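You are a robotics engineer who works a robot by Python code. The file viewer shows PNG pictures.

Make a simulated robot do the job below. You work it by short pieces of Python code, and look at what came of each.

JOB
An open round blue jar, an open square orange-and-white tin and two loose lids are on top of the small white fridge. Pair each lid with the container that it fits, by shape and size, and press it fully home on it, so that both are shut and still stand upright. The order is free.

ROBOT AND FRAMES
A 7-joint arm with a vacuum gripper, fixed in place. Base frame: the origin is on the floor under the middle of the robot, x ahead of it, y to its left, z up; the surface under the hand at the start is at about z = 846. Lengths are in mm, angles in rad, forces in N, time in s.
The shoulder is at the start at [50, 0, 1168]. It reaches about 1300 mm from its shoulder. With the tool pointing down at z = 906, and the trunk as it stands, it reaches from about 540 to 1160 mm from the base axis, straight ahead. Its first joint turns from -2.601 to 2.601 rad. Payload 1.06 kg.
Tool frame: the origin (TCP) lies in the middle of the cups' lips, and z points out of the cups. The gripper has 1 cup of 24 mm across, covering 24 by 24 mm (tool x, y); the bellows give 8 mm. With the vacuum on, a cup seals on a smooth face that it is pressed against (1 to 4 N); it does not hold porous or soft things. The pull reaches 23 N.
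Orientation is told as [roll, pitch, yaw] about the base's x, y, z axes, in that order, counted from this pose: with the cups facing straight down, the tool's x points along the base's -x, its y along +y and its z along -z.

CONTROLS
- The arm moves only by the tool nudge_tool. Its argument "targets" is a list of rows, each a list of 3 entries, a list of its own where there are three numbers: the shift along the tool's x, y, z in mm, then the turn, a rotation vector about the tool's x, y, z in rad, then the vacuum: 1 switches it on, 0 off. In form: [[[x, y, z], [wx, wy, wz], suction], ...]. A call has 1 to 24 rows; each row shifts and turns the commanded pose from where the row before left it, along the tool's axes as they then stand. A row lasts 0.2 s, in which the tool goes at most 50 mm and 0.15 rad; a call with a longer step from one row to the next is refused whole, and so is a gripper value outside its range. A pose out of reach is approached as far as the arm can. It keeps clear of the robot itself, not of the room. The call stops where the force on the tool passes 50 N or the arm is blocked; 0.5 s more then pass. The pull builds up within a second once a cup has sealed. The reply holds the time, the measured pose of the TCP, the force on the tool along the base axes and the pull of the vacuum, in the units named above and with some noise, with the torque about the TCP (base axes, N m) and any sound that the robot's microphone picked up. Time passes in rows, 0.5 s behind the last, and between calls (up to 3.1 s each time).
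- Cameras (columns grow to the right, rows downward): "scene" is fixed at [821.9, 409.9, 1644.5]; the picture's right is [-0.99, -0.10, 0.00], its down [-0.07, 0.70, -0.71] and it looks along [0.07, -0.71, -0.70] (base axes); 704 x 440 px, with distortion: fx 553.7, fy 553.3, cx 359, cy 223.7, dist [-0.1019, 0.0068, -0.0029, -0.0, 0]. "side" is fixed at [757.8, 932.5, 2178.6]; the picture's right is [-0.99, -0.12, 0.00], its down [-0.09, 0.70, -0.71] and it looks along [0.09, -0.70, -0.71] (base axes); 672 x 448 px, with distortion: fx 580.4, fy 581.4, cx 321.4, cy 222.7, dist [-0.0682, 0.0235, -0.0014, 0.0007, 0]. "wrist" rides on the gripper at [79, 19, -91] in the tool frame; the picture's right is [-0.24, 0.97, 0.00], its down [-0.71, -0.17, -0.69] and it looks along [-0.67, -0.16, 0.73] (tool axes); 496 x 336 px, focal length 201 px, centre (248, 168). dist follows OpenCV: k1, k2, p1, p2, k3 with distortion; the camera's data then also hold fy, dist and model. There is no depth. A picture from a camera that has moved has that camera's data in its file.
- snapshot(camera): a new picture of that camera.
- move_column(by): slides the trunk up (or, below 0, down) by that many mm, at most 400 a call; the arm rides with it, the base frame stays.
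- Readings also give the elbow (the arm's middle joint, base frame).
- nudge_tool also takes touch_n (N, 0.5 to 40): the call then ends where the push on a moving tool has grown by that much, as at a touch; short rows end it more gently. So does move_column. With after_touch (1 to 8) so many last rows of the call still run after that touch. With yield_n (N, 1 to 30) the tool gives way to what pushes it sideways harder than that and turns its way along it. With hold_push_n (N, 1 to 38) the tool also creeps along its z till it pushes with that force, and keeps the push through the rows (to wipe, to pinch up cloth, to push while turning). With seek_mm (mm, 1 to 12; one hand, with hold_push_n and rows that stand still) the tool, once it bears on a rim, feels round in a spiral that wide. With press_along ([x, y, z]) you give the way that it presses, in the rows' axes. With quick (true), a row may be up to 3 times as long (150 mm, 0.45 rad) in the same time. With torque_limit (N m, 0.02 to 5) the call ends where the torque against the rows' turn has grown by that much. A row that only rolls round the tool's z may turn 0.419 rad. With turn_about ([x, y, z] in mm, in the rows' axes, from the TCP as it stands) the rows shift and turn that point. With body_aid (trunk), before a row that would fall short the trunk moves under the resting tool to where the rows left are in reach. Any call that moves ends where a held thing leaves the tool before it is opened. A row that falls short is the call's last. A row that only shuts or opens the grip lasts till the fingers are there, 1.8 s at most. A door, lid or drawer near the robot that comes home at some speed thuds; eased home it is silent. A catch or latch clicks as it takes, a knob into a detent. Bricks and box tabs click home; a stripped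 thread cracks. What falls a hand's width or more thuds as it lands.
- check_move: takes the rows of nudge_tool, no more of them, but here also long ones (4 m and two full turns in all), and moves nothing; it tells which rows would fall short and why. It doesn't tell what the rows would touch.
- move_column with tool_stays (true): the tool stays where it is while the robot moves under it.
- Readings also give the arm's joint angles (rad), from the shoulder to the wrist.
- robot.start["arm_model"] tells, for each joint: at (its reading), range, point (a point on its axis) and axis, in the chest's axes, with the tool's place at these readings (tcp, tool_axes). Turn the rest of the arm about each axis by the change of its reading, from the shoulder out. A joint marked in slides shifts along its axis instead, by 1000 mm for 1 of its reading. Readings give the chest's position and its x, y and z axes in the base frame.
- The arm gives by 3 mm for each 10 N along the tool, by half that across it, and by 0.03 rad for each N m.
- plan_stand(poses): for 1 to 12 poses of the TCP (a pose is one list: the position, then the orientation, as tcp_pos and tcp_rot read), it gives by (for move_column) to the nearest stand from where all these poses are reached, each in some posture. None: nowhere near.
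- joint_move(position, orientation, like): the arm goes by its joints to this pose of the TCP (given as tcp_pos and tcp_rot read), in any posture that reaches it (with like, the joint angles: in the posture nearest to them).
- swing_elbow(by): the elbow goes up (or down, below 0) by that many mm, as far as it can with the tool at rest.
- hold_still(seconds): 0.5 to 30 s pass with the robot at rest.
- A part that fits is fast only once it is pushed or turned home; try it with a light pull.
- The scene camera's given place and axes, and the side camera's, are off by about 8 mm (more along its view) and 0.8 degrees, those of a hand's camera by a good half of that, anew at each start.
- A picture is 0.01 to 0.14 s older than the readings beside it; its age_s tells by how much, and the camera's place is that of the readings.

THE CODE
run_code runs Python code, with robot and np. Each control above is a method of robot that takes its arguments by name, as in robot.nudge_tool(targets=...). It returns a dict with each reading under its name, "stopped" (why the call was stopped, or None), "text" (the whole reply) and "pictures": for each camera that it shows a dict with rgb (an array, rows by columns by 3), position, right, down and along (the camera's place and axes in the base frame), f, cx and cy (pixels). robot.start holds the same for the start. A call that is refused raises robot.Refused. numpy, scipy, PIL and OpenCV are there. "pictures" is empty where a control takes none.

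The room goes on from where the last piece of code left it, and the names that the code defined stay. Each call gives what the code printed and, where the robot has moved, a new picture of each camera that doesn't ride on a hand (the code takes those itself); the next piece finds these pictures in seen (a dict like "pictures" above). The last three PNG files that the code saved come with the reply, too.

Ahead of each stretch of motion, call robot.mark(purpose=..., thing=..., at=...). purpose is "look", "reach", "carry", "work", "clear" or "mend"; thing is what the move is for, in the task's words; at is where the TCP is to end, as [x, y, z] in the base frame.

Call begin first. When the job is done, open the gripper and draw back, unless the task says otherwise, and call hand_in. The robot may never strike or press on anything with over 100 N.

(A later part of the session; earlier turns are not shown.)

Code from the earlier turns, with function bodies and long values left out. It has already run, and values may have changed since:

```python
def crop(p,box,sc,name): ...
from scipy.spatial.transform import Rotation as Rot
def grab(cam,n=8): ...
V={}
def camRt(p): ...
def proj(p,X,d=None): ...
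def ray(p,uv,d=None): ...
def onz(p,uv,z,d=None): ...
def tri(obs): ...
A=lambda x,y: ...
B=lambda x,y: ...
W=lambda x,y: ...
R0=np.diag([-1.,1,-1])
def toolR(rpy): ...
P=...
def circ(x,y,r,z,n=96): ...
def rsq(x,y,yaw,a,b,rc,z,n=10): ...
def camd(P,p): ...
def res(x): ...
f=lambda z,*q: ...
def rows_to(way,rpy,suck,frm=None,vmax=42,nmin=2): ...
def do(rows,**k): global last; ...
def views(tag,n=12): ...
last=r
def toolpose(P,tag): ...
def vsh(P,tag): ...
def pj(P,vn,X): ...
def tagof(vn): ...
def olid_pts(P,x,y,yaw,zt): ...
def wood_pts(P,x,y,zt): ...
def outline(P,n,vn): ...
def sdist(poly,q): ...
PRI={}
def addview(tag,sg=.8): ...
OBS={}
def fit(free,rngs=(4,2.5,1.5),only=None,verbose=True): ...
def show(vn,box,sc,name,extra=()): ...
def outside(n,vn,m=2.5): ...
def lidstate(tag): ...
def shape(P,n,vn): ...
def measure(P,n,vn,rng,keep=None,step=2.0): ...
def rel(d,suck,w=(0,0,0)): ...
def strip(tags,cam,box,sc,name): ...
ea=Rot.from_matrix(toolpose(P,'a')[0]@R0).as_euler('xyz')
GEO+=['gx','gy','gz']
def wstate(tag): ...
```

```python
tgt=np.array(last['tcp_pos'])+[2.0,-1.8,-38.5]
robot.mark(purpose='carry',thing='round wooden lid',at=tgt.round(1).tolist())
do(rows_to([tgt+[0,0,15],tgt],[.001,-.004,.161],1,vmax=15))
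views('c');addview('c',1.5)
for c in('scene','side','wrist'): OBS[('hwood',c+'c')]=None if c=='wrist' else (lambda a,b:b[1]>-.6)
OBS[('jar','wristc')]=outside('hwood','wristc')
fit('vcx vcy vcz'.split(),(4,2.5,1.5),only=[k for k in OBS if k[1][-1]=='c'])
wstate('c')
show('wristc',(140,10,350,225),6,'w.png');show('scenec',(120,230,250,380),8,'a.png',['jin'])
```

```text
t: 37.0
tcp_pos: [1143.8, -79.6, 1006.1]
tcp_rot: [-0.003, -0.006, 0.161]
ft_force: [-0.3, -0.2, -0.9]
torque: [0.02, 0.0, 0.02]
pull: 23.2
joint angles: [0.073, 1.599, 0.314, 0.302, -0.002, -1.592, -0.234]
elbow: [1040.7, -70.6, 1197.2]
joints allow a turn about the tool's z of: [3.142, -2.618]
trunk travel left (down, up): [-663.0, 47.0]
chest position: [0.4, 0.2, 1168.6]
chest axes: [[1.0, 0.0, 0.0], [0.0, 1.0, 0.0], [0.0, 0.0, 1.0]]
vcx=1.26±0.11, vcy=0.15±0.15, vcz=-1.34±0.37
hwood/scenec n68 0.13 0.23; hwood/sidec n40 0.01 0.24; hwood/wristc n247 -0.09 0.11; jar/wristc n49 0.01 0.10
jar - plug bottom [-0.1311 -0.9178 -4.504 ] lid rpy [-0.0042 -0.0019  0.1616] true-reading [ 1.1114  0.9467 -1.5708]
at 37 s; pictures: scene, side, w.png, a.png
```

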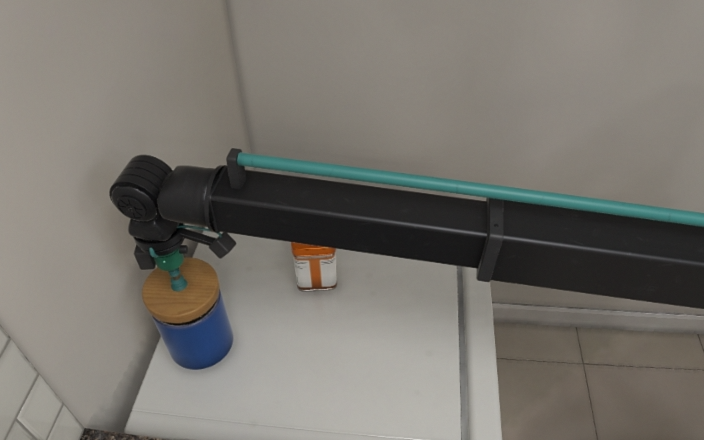

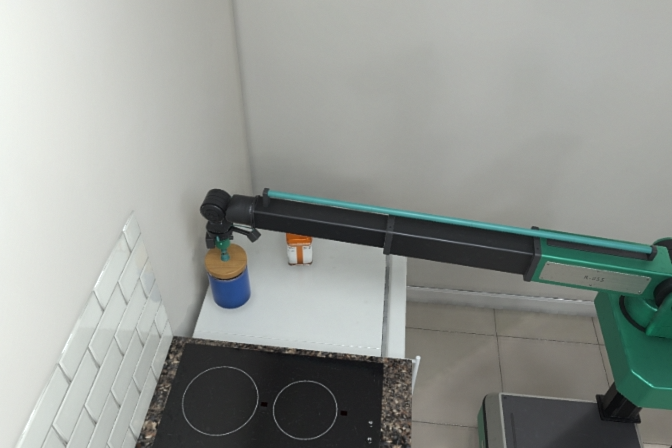

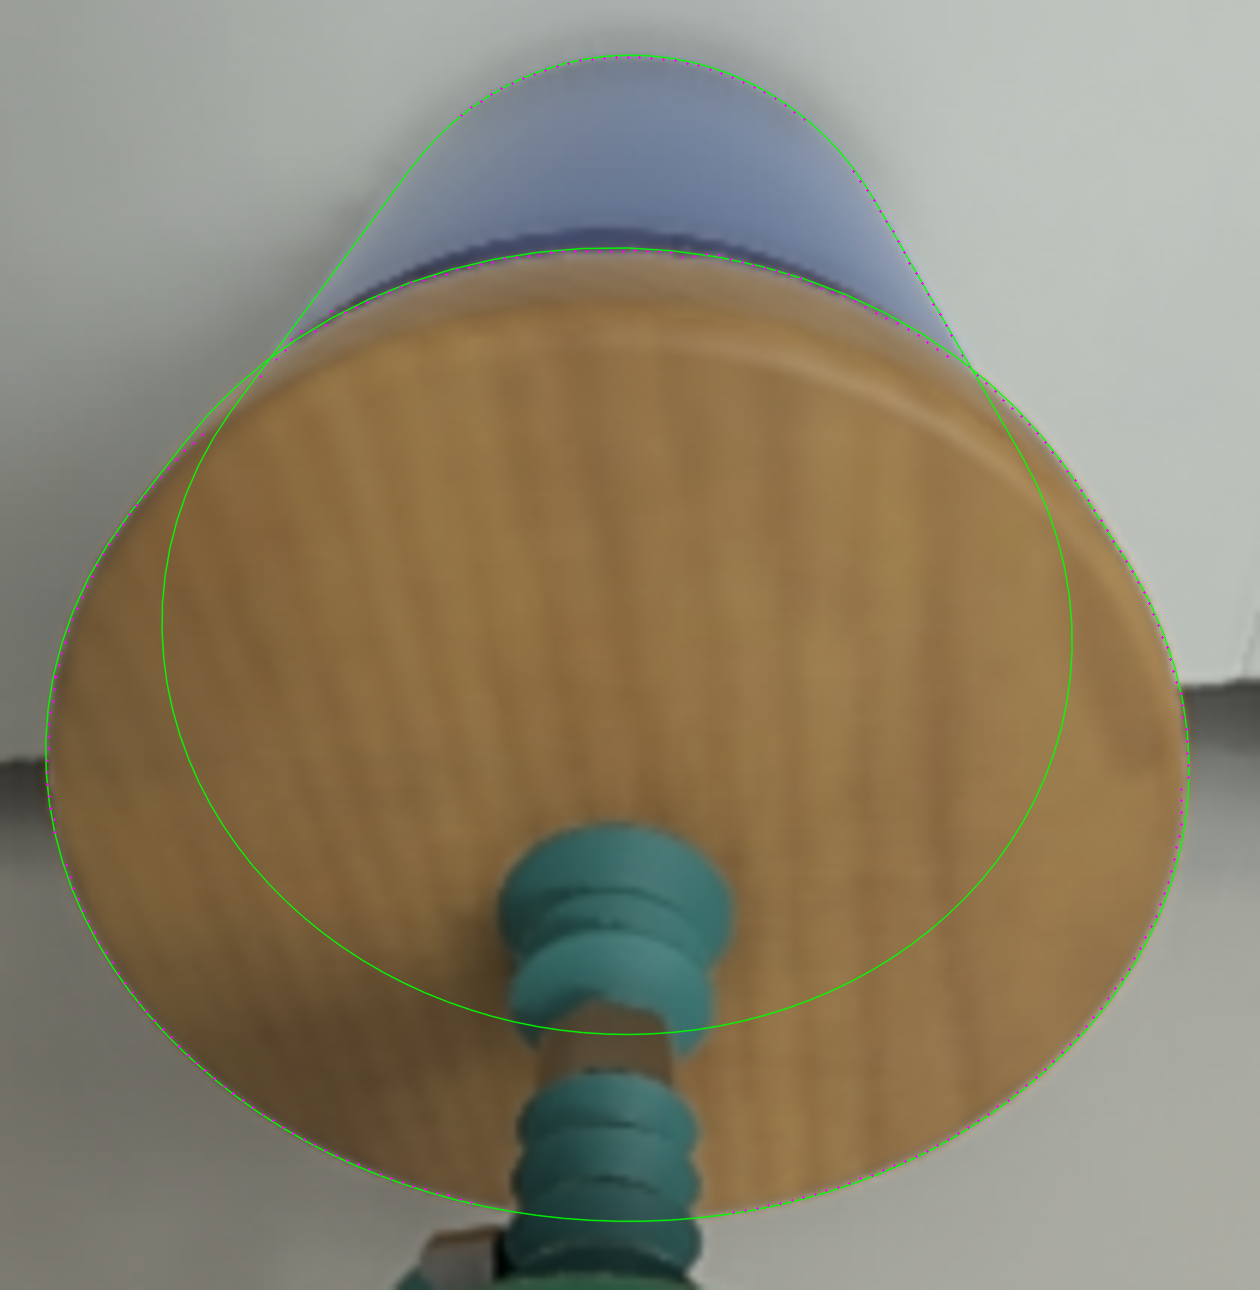

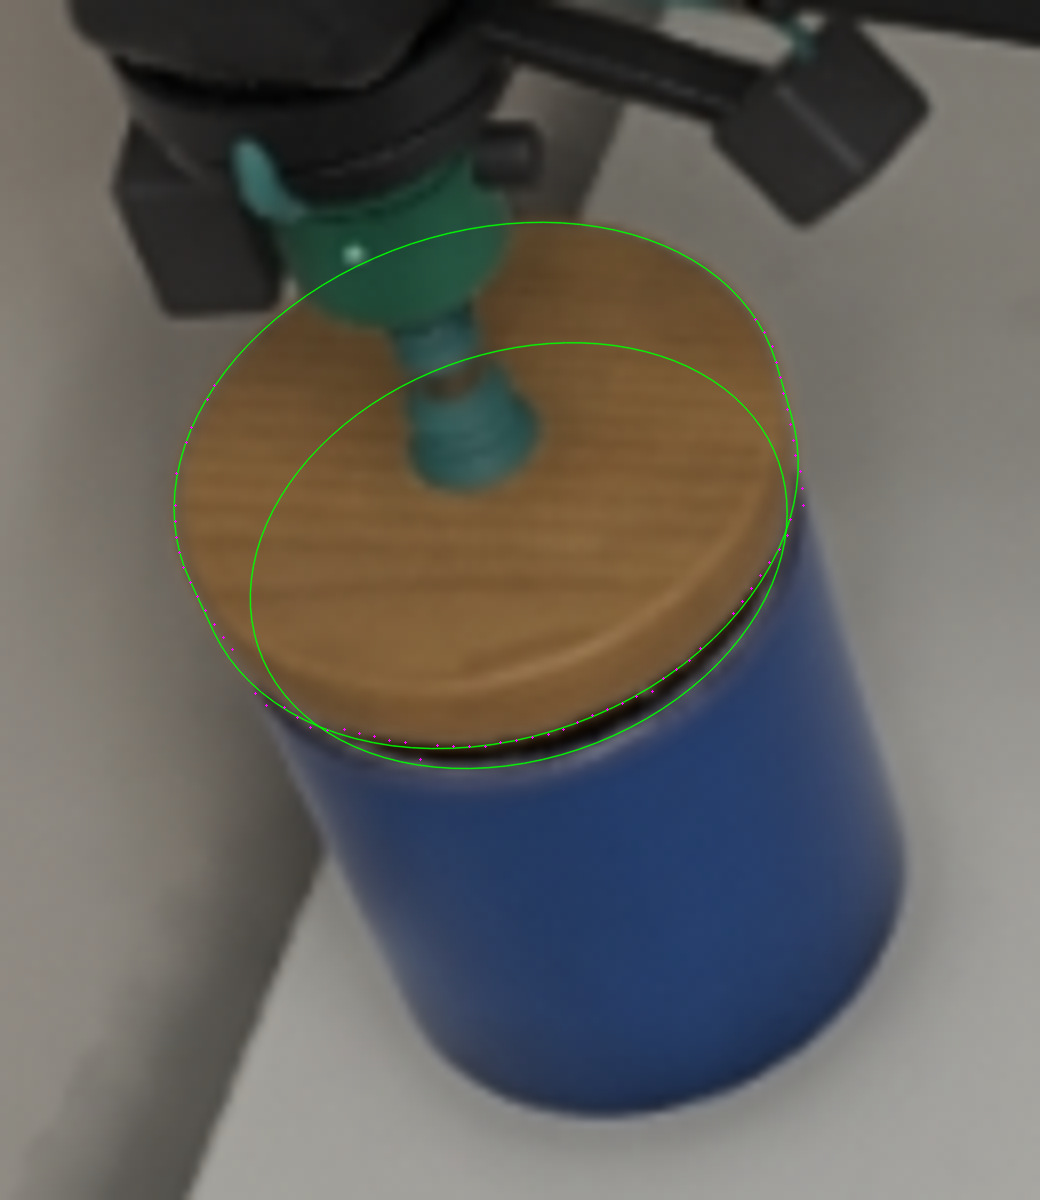

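```python
robot.mark(purpose='carry',thing='round wooden lid',at=[1143.8,-80.3,992])
do([rel([0,-.7,-2],1)]+[rel([0,0,-1.5],1)]*13,touch_n=6)
views('d');addview('d',1.5)
crop(V['wristd'],(140,10,350,225),4,'w.png');strip('cd','scene',(130,240,245,375),6,'a.png')
```

```text
t: 40.2
tcp_pos: [1143.7, -80.9, 990.4]
tcp_rot: [-0.002, -0.006, 0.161]
ft_force: [-0.8, 0.0, 0.3]
torque: [0.02, 0.03, -0.01]
pull: 22.6
joint angles: [0.073, 1.585, 0.314, 0.302, -0.002, -1.58, -0.236]
elbow: [1041.7, -73.3, 1183.4]
joints allow a turn about the tool's z of: [3.142, -2.618]
trunk travel left (down, up): [-664.0, 46.0]
chest position: [0.2, 0.3, 1168.5]
chest axes: [[1.0, 0.0, 0.0002], [0.0, 1.0, -0.0001], [-0.0002, 0.0001, 1.0]]
stopped in row 14: the force on the tool changed by as much as was asked; the commanded pose now lies on the row's line, as far along as the tool got
at 40 s; pictures: scene, side, w.png, a.png
```

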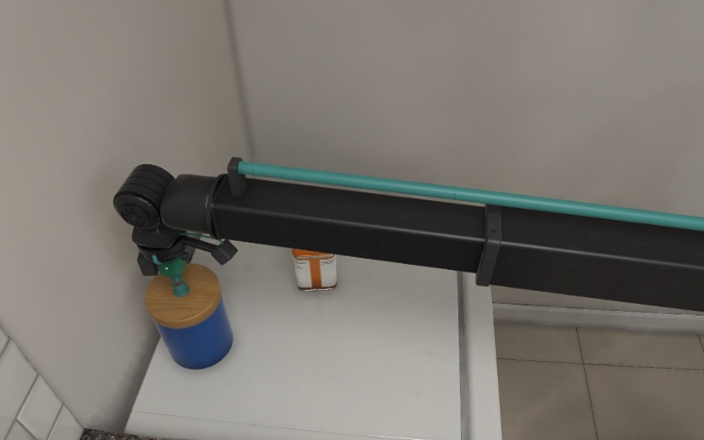

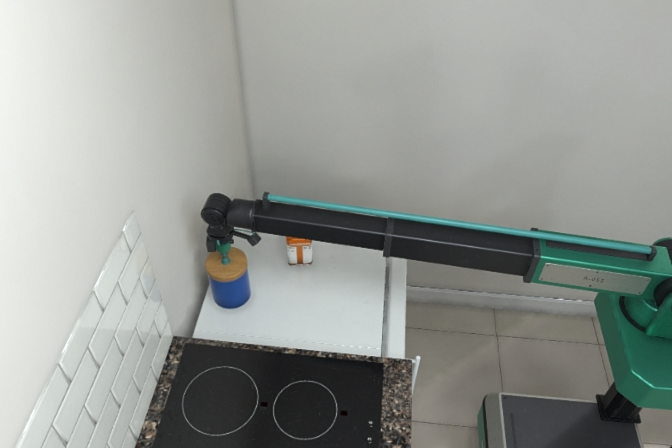

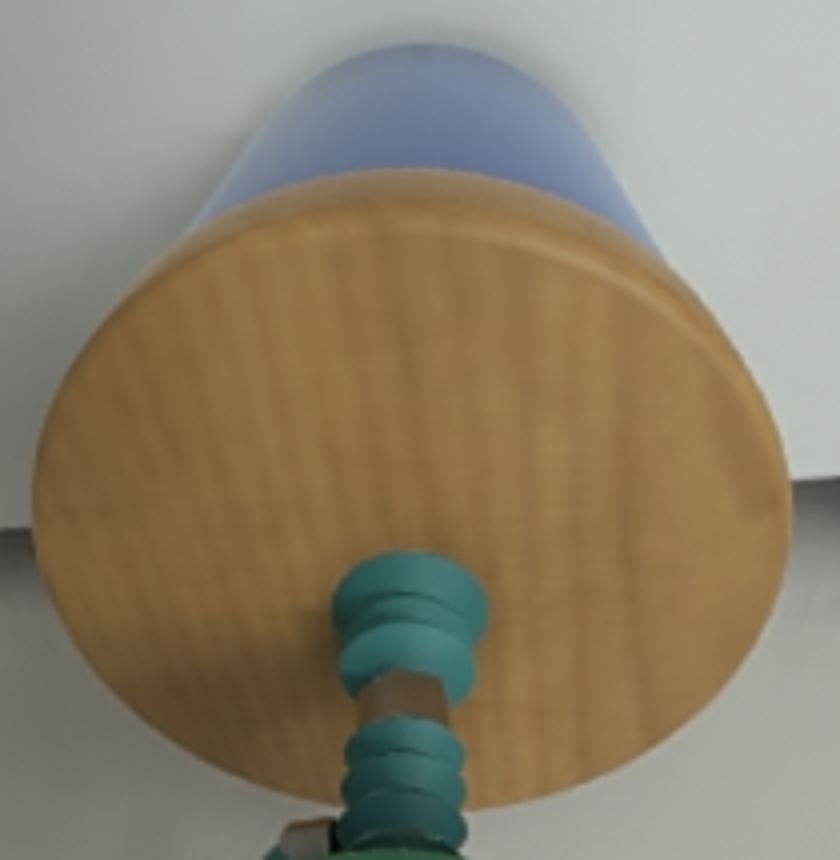

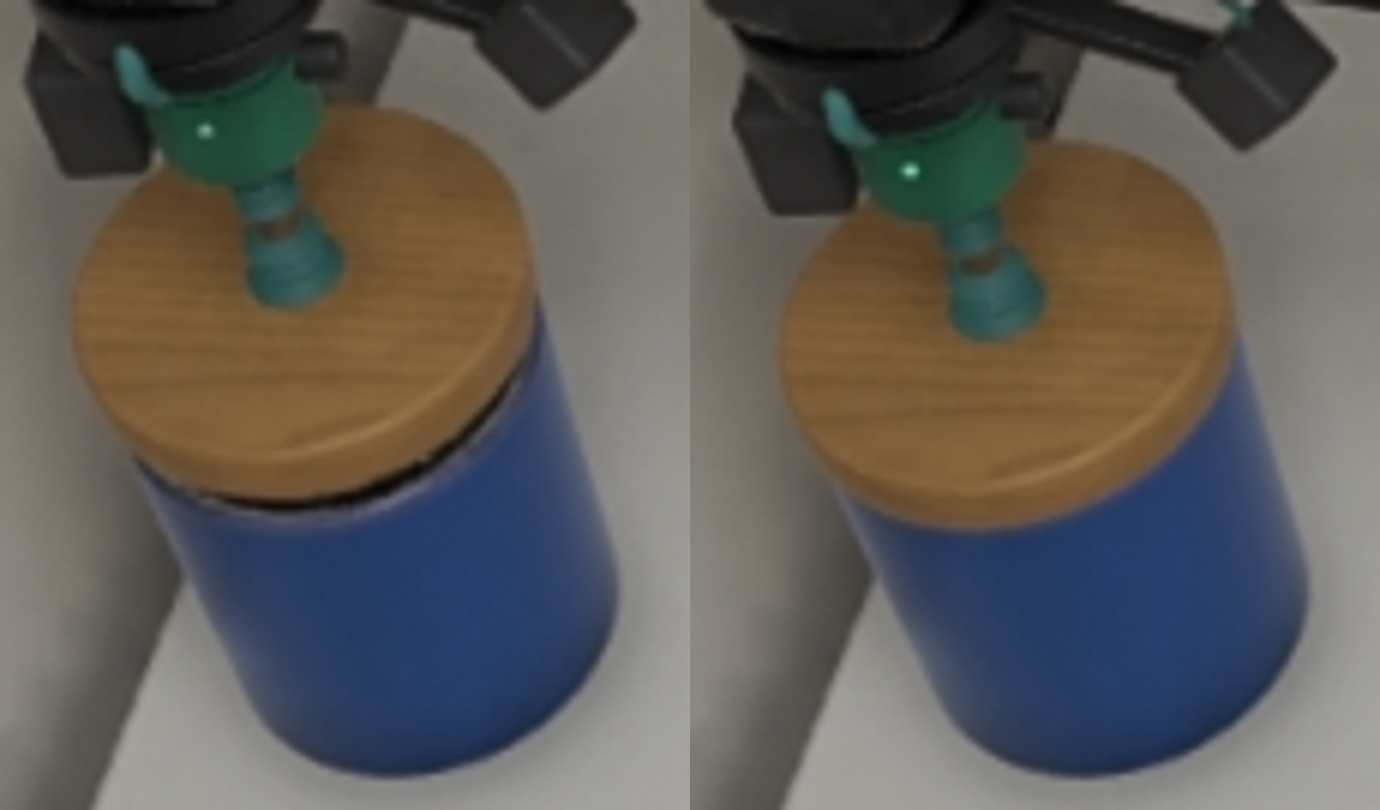

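```python
robot.mark(purpose='work',thing='round wooden lid',at=[1143.7,-80.9,981])
do([rel([0,0,-1.5],1)]*17,touch_n=30)
views('e');addview('e',1.5)
crop(V['wriste'],(140,10,350,225),4,'w.png');strip('de','scene',(130,240,245,375),6,'a.png')
```

```text
t: 43.8
tcp_pos: [1144.8, -80.2, 980.8]
tcp_rot: [-0.002, -0.01, 0.164]
ft_force: [4.1, 0.5, 26.2]
torque: [0.02, 0.14, 0.01]
pull: 23.0
joint angles: [0.073, 1.573, 0.314, 0.304, 0.0, -1.566, -0.236]
elbow: [1046.1, -73.9, 1170.0]
joints allow a turn about the tool's z of: [3.142, -2.618]
trunk travel left (down, up): [-664.0, 46.0]
chest position: [-2.3, 0.6, 1168.8]
chest axes: [[1.0, -0.0002, 0.0025], [0.0002, 1.0, -0.0002], [-0.0025, 0.0002, 1.0]]
heard: snap
at 44 s; pictures: scene, side, w.png, a.png
```

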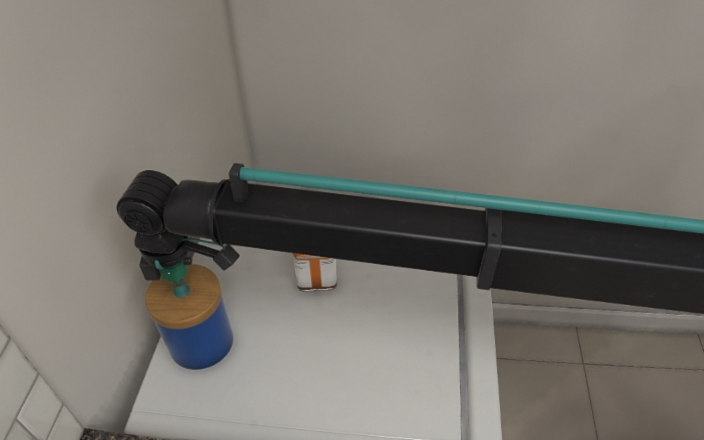

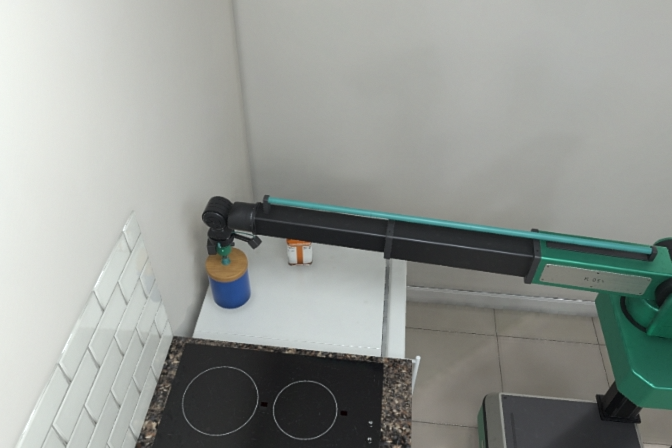

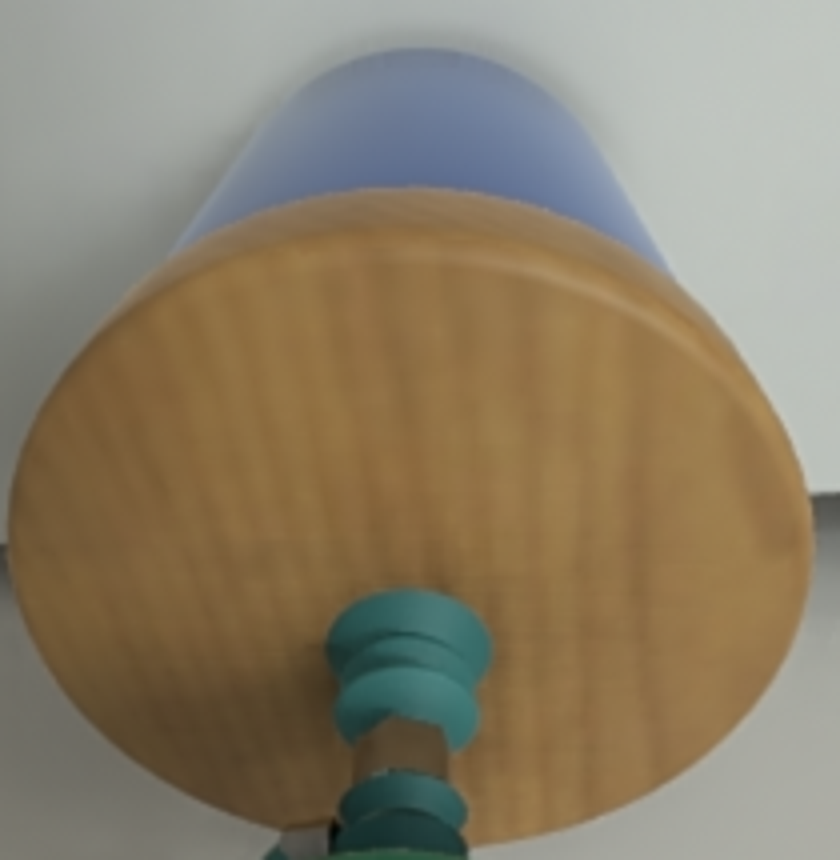

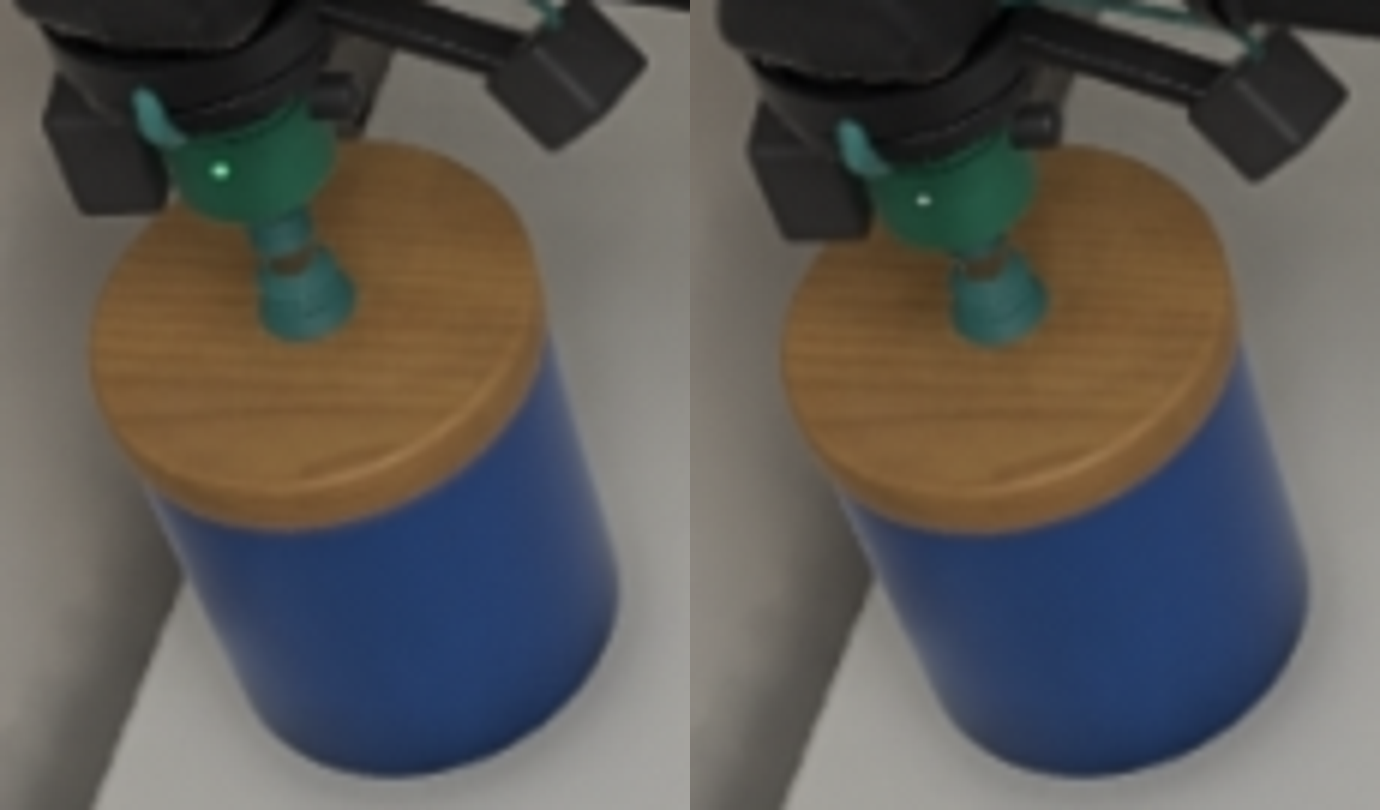

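```python
robot.mark(purpose='work',thing='round wooden lid',at=[1144,-80.5,985])
do([rel([0,0,d],1) for d in(3,5,5,4,3,2,1,0,0,0)])
views('f');addview('f',1.5)
strip('ef','scene',(130,240,245,375),6,'a.png')
```

```text
t: 45.9
tcp_pos: [1144.6, -79.7, 985.4]
tcp_rot: [0.001, -0.005, 0.162]
ft_force: [-0.1, -0.5, -8.6]
mean force: [0.14, -0.2, -8.13]
torque: [-0.01, 0.01, -0.01]
pull: 23.1
joint angles: [0.073, 1.581, 0.314, 0.302, -0.002, -1.576, -0.236]
elbow: [1044.0, -74.2, 1177.3]
joints allow a turn about the tool's z of: [3.142, -2.618]
trunk travel left (down, up): [-664.0, 46.0]
chest position: [0.4, 1.3, 1169.3]
chest axes: [[1.0, -0.0001, -0.0009], [0.0001, 1.0, 0.0], [0.0009, 0.0, 1.0]]
at 46 s; pictures: scene, side, a.png
```

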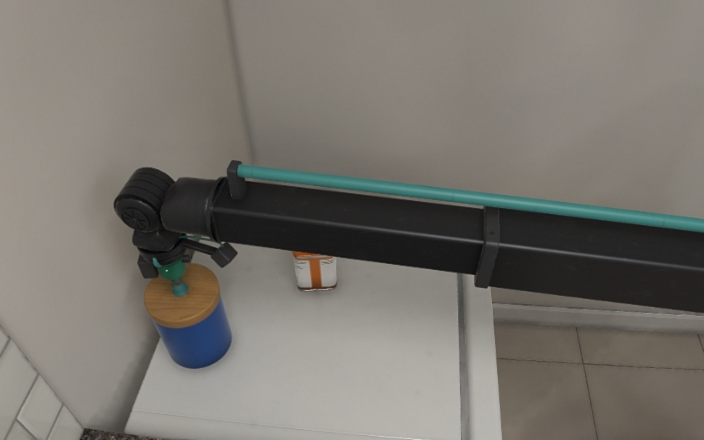

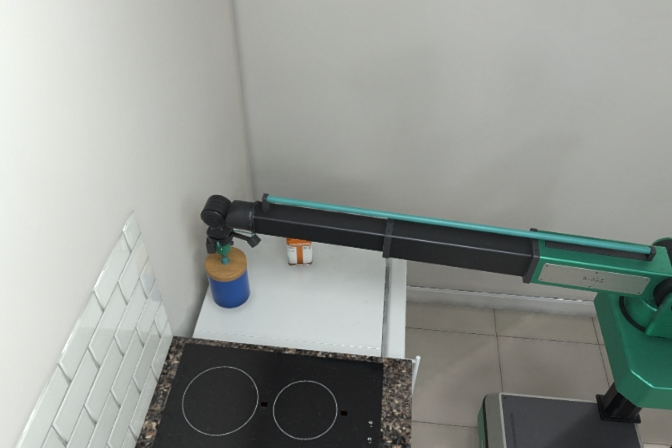

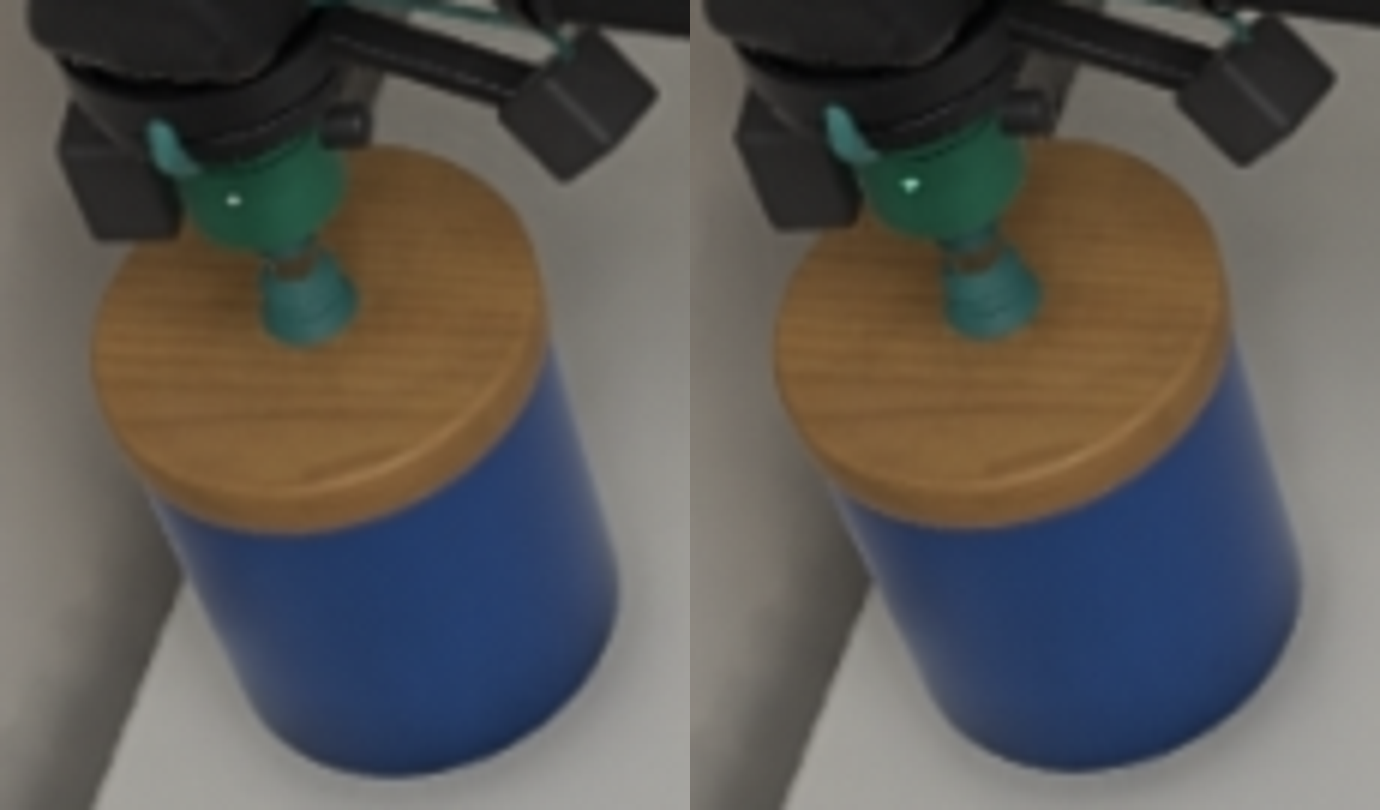

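```python
robot.mark(purpose='work',thing='round blue jar with its lid',at=[1144.6,-80,982])
do([rel([0,0,-1.5],1)]*7+[rel([0,0,0],1)]*2)
if last['ft_force'][2]>-2:
    robot.mark(purpose='clear',thing='round wooden lid',at=[1144.6,-80,1008])
    do([rel([0,0,0],0)]*3+[rel([0,0,d],0) for d in(4,7,9,9)])
    if last['pull']<1:
        robot.mark(purpose='clear',thing='round blue jar',at=[850,-120,1100])
        do(rows_to([[1120,-82,1090],[850,-120,1100]],[0,0,0.163],0,vmax=40))
        views('g');addview('g',1.5)
        crop(V['wristg'],(0,0,496,336),3,'w.png');crop(V['sceneg'],(130,190,370,390),6,'a.png')
```

```text
t: 47.8
tcp_pos: [1145.6, -81.0, 984.7]
tcp_rot: [-0.003, -0.007, 0.163]
ft_force: [3.8, 0.4, 8.2]
mean force: [3.73, 0.06, 8.57]
torque: [0.04, 0.08, -0.01]
pull: 23.1
joint angles: [0.073, 1.578, 0.314, 0.304, 0.0, -1.571, -0.236]
elbow: [1042.8, -71.6, 1174.4]
joints allow a turn about the tool's z of: [3.142, -2.618]
trunk travel left (down, up): [-664.0, 46.0]
chest position: [-0.4, 0.3, 1168.0]
chest axes: [[1.0, 0.0, 0.0006], [0.0, 1.0, -0.0001], [-0.0006, 0.0001, 1.0]]
t: 50.2
tcp_pos: [1143.5, -81.7, 1006.0]
tcp_rot: [-0.002, 0.003, 0.163]
ft_force: [-0.4, -0.2, 0.0]
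torque: [0.03, 0.02, 0.0]
pull: 0.1
joint angles: [0.073, 1.6, 0.314, 0.304, -0.002, -1.6, -0.236]
elbow: [1043.3, -74.6, 1199.2]
joints allow a turn about the tool's z of: [3.142, -2.618]
trunk travel left (down, up): [-664.0, 46.0]
chest position: [0.4, -0.7, 1167.3]
chest axes: [[1.0, -0.0001, 0.0], [0.0001, 1.0, 0.0], [0.0, 0.0, 1.0]]
t: 53.1
tcp_pos: [847.4, -120.7, 1100.0]
tcp_rot: [-0.003, -0.003, 0.164]
ft_force: [-0.6, 0.8, 0.3]
torque: [-0.02, -0.01, -0.02]
pull: 0.1
joint angles: [0.148, 1.723, 0.173, 0.164, -0.002, -1.721, -0.311]
elbow: [749.0, -105.0, 1278.2]
joints allow a turn about the tool's z of: [3.316, -2.618]
trunk travel left (down, up): [-664.0, 46.0]
chest position: [0.4, -0.7, 1167.3]
chest axes: [[1.0, 0.0, 0.0], [0.0, 1.0, 0.0], [0.0, 0.0, 1.0]]
at 53 s; pictures: scene, side, w.png, a.png
```

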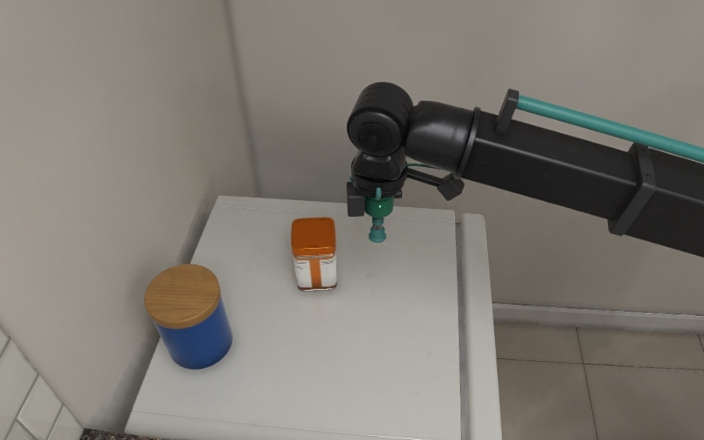

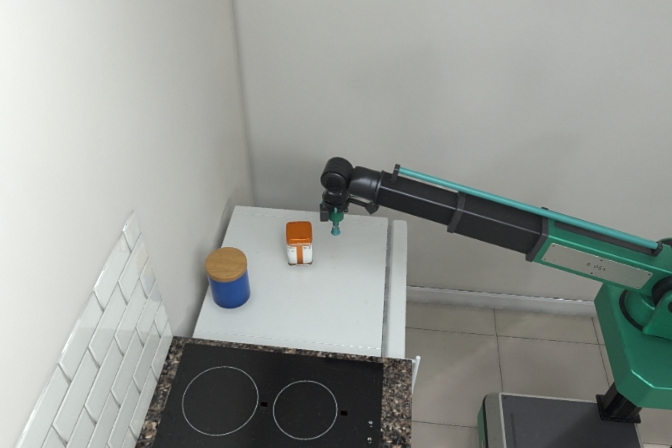

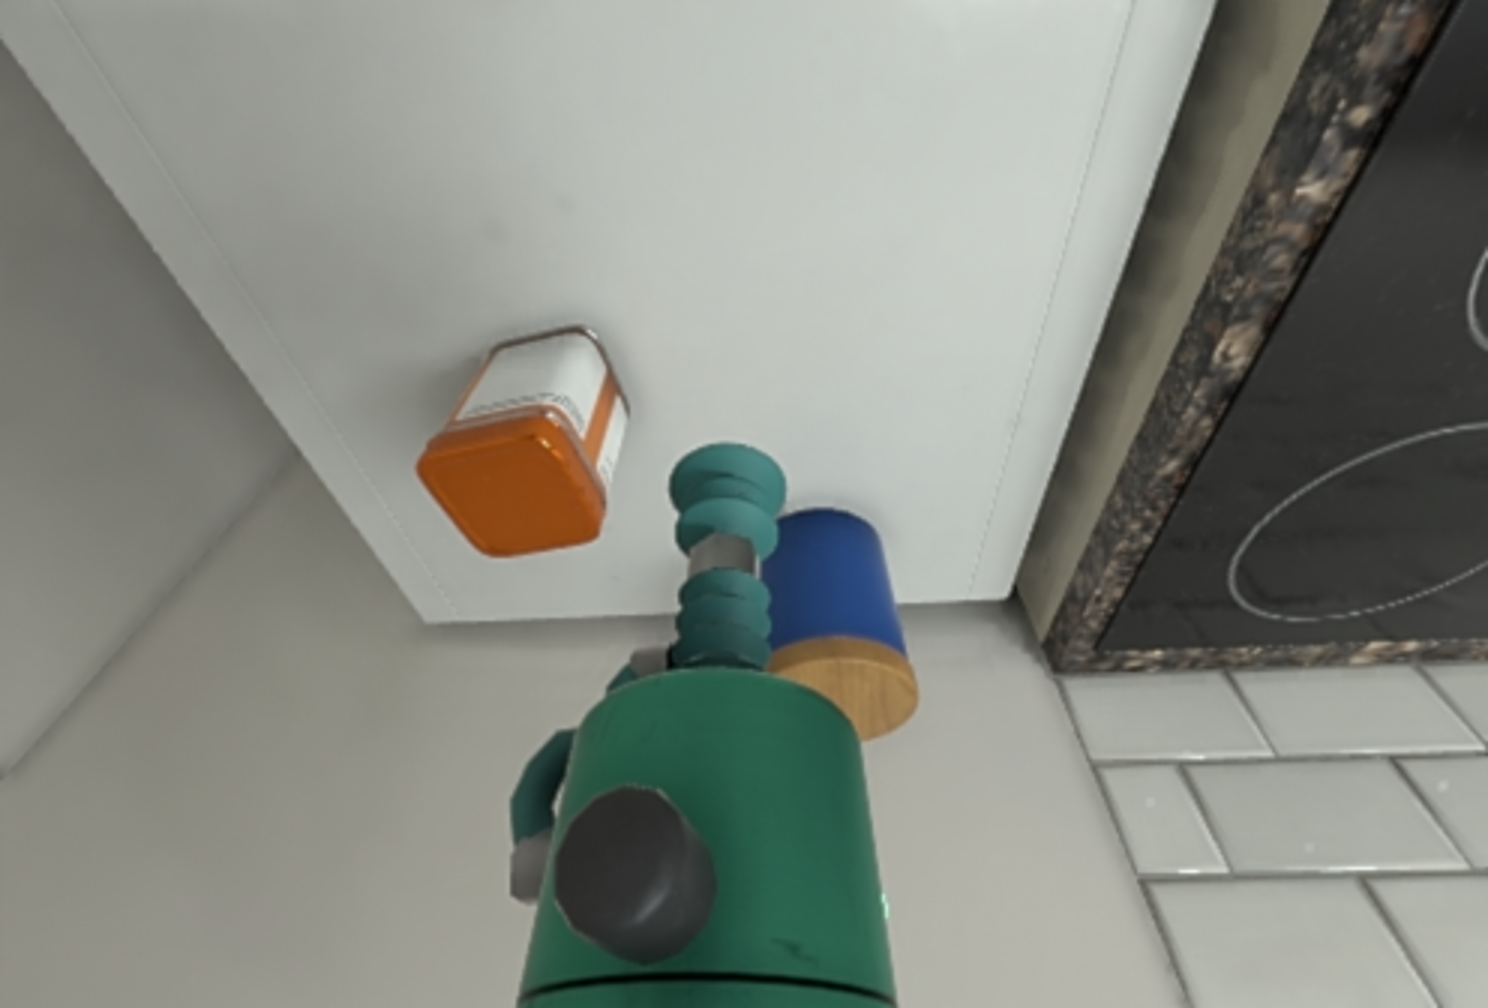

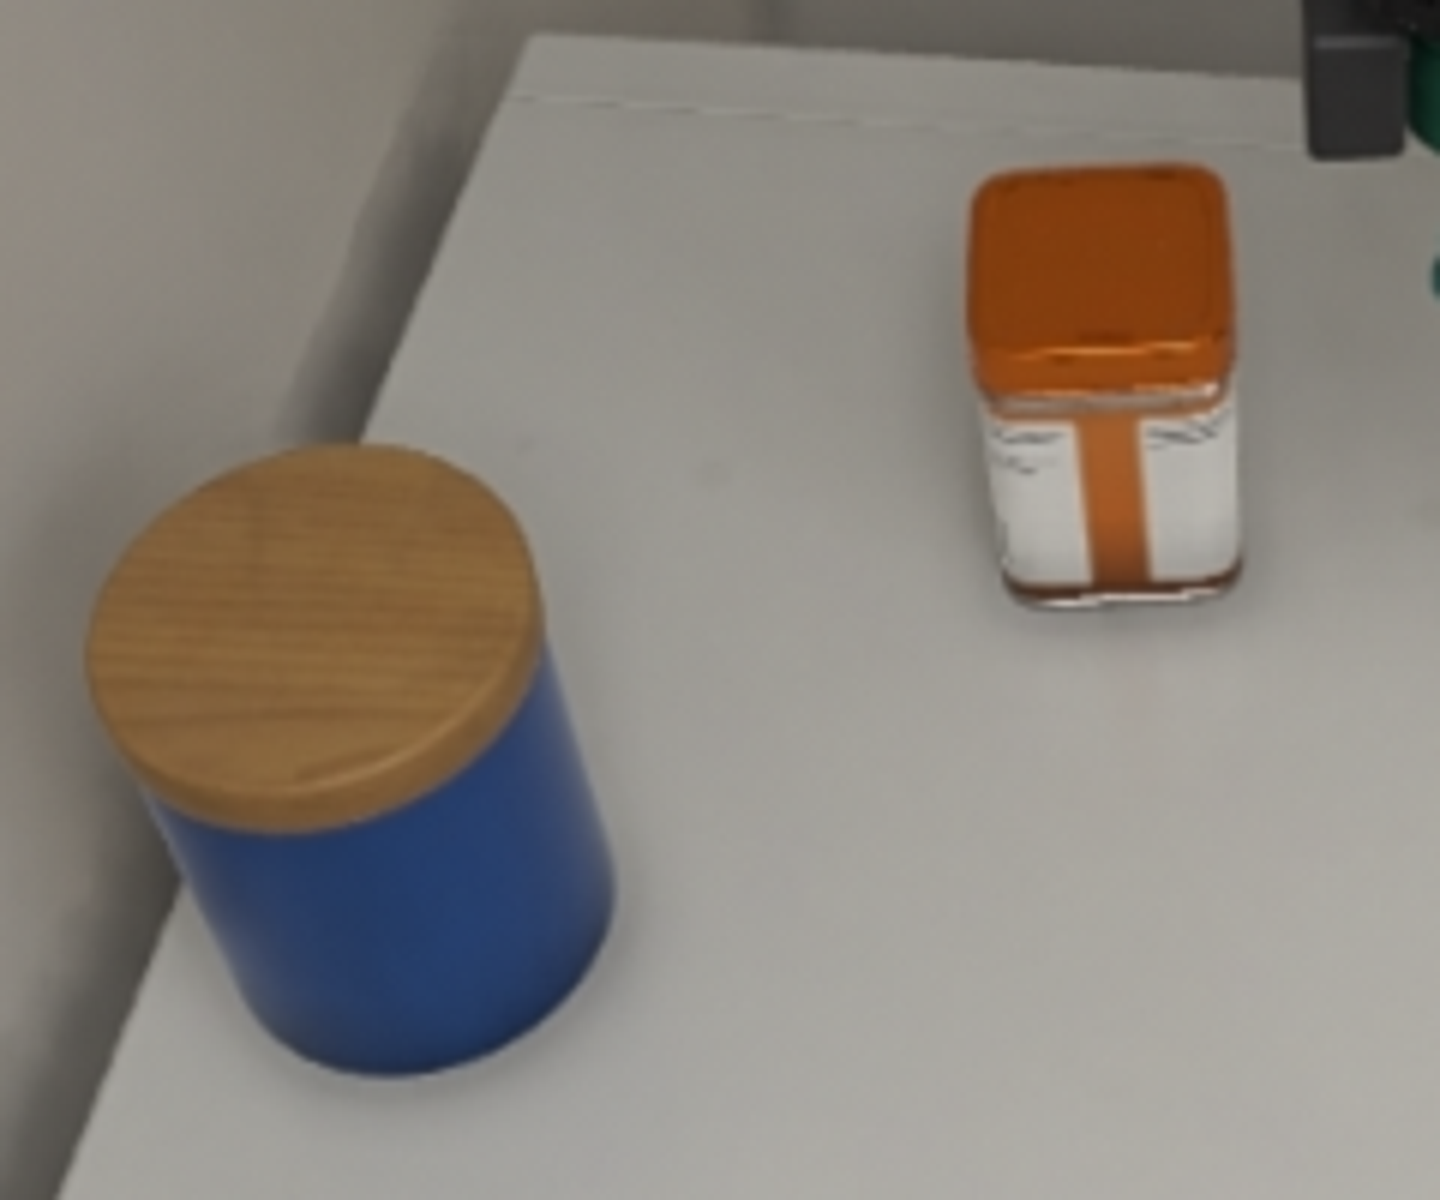

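Request:
hand_in()

```text
Handed in.
```

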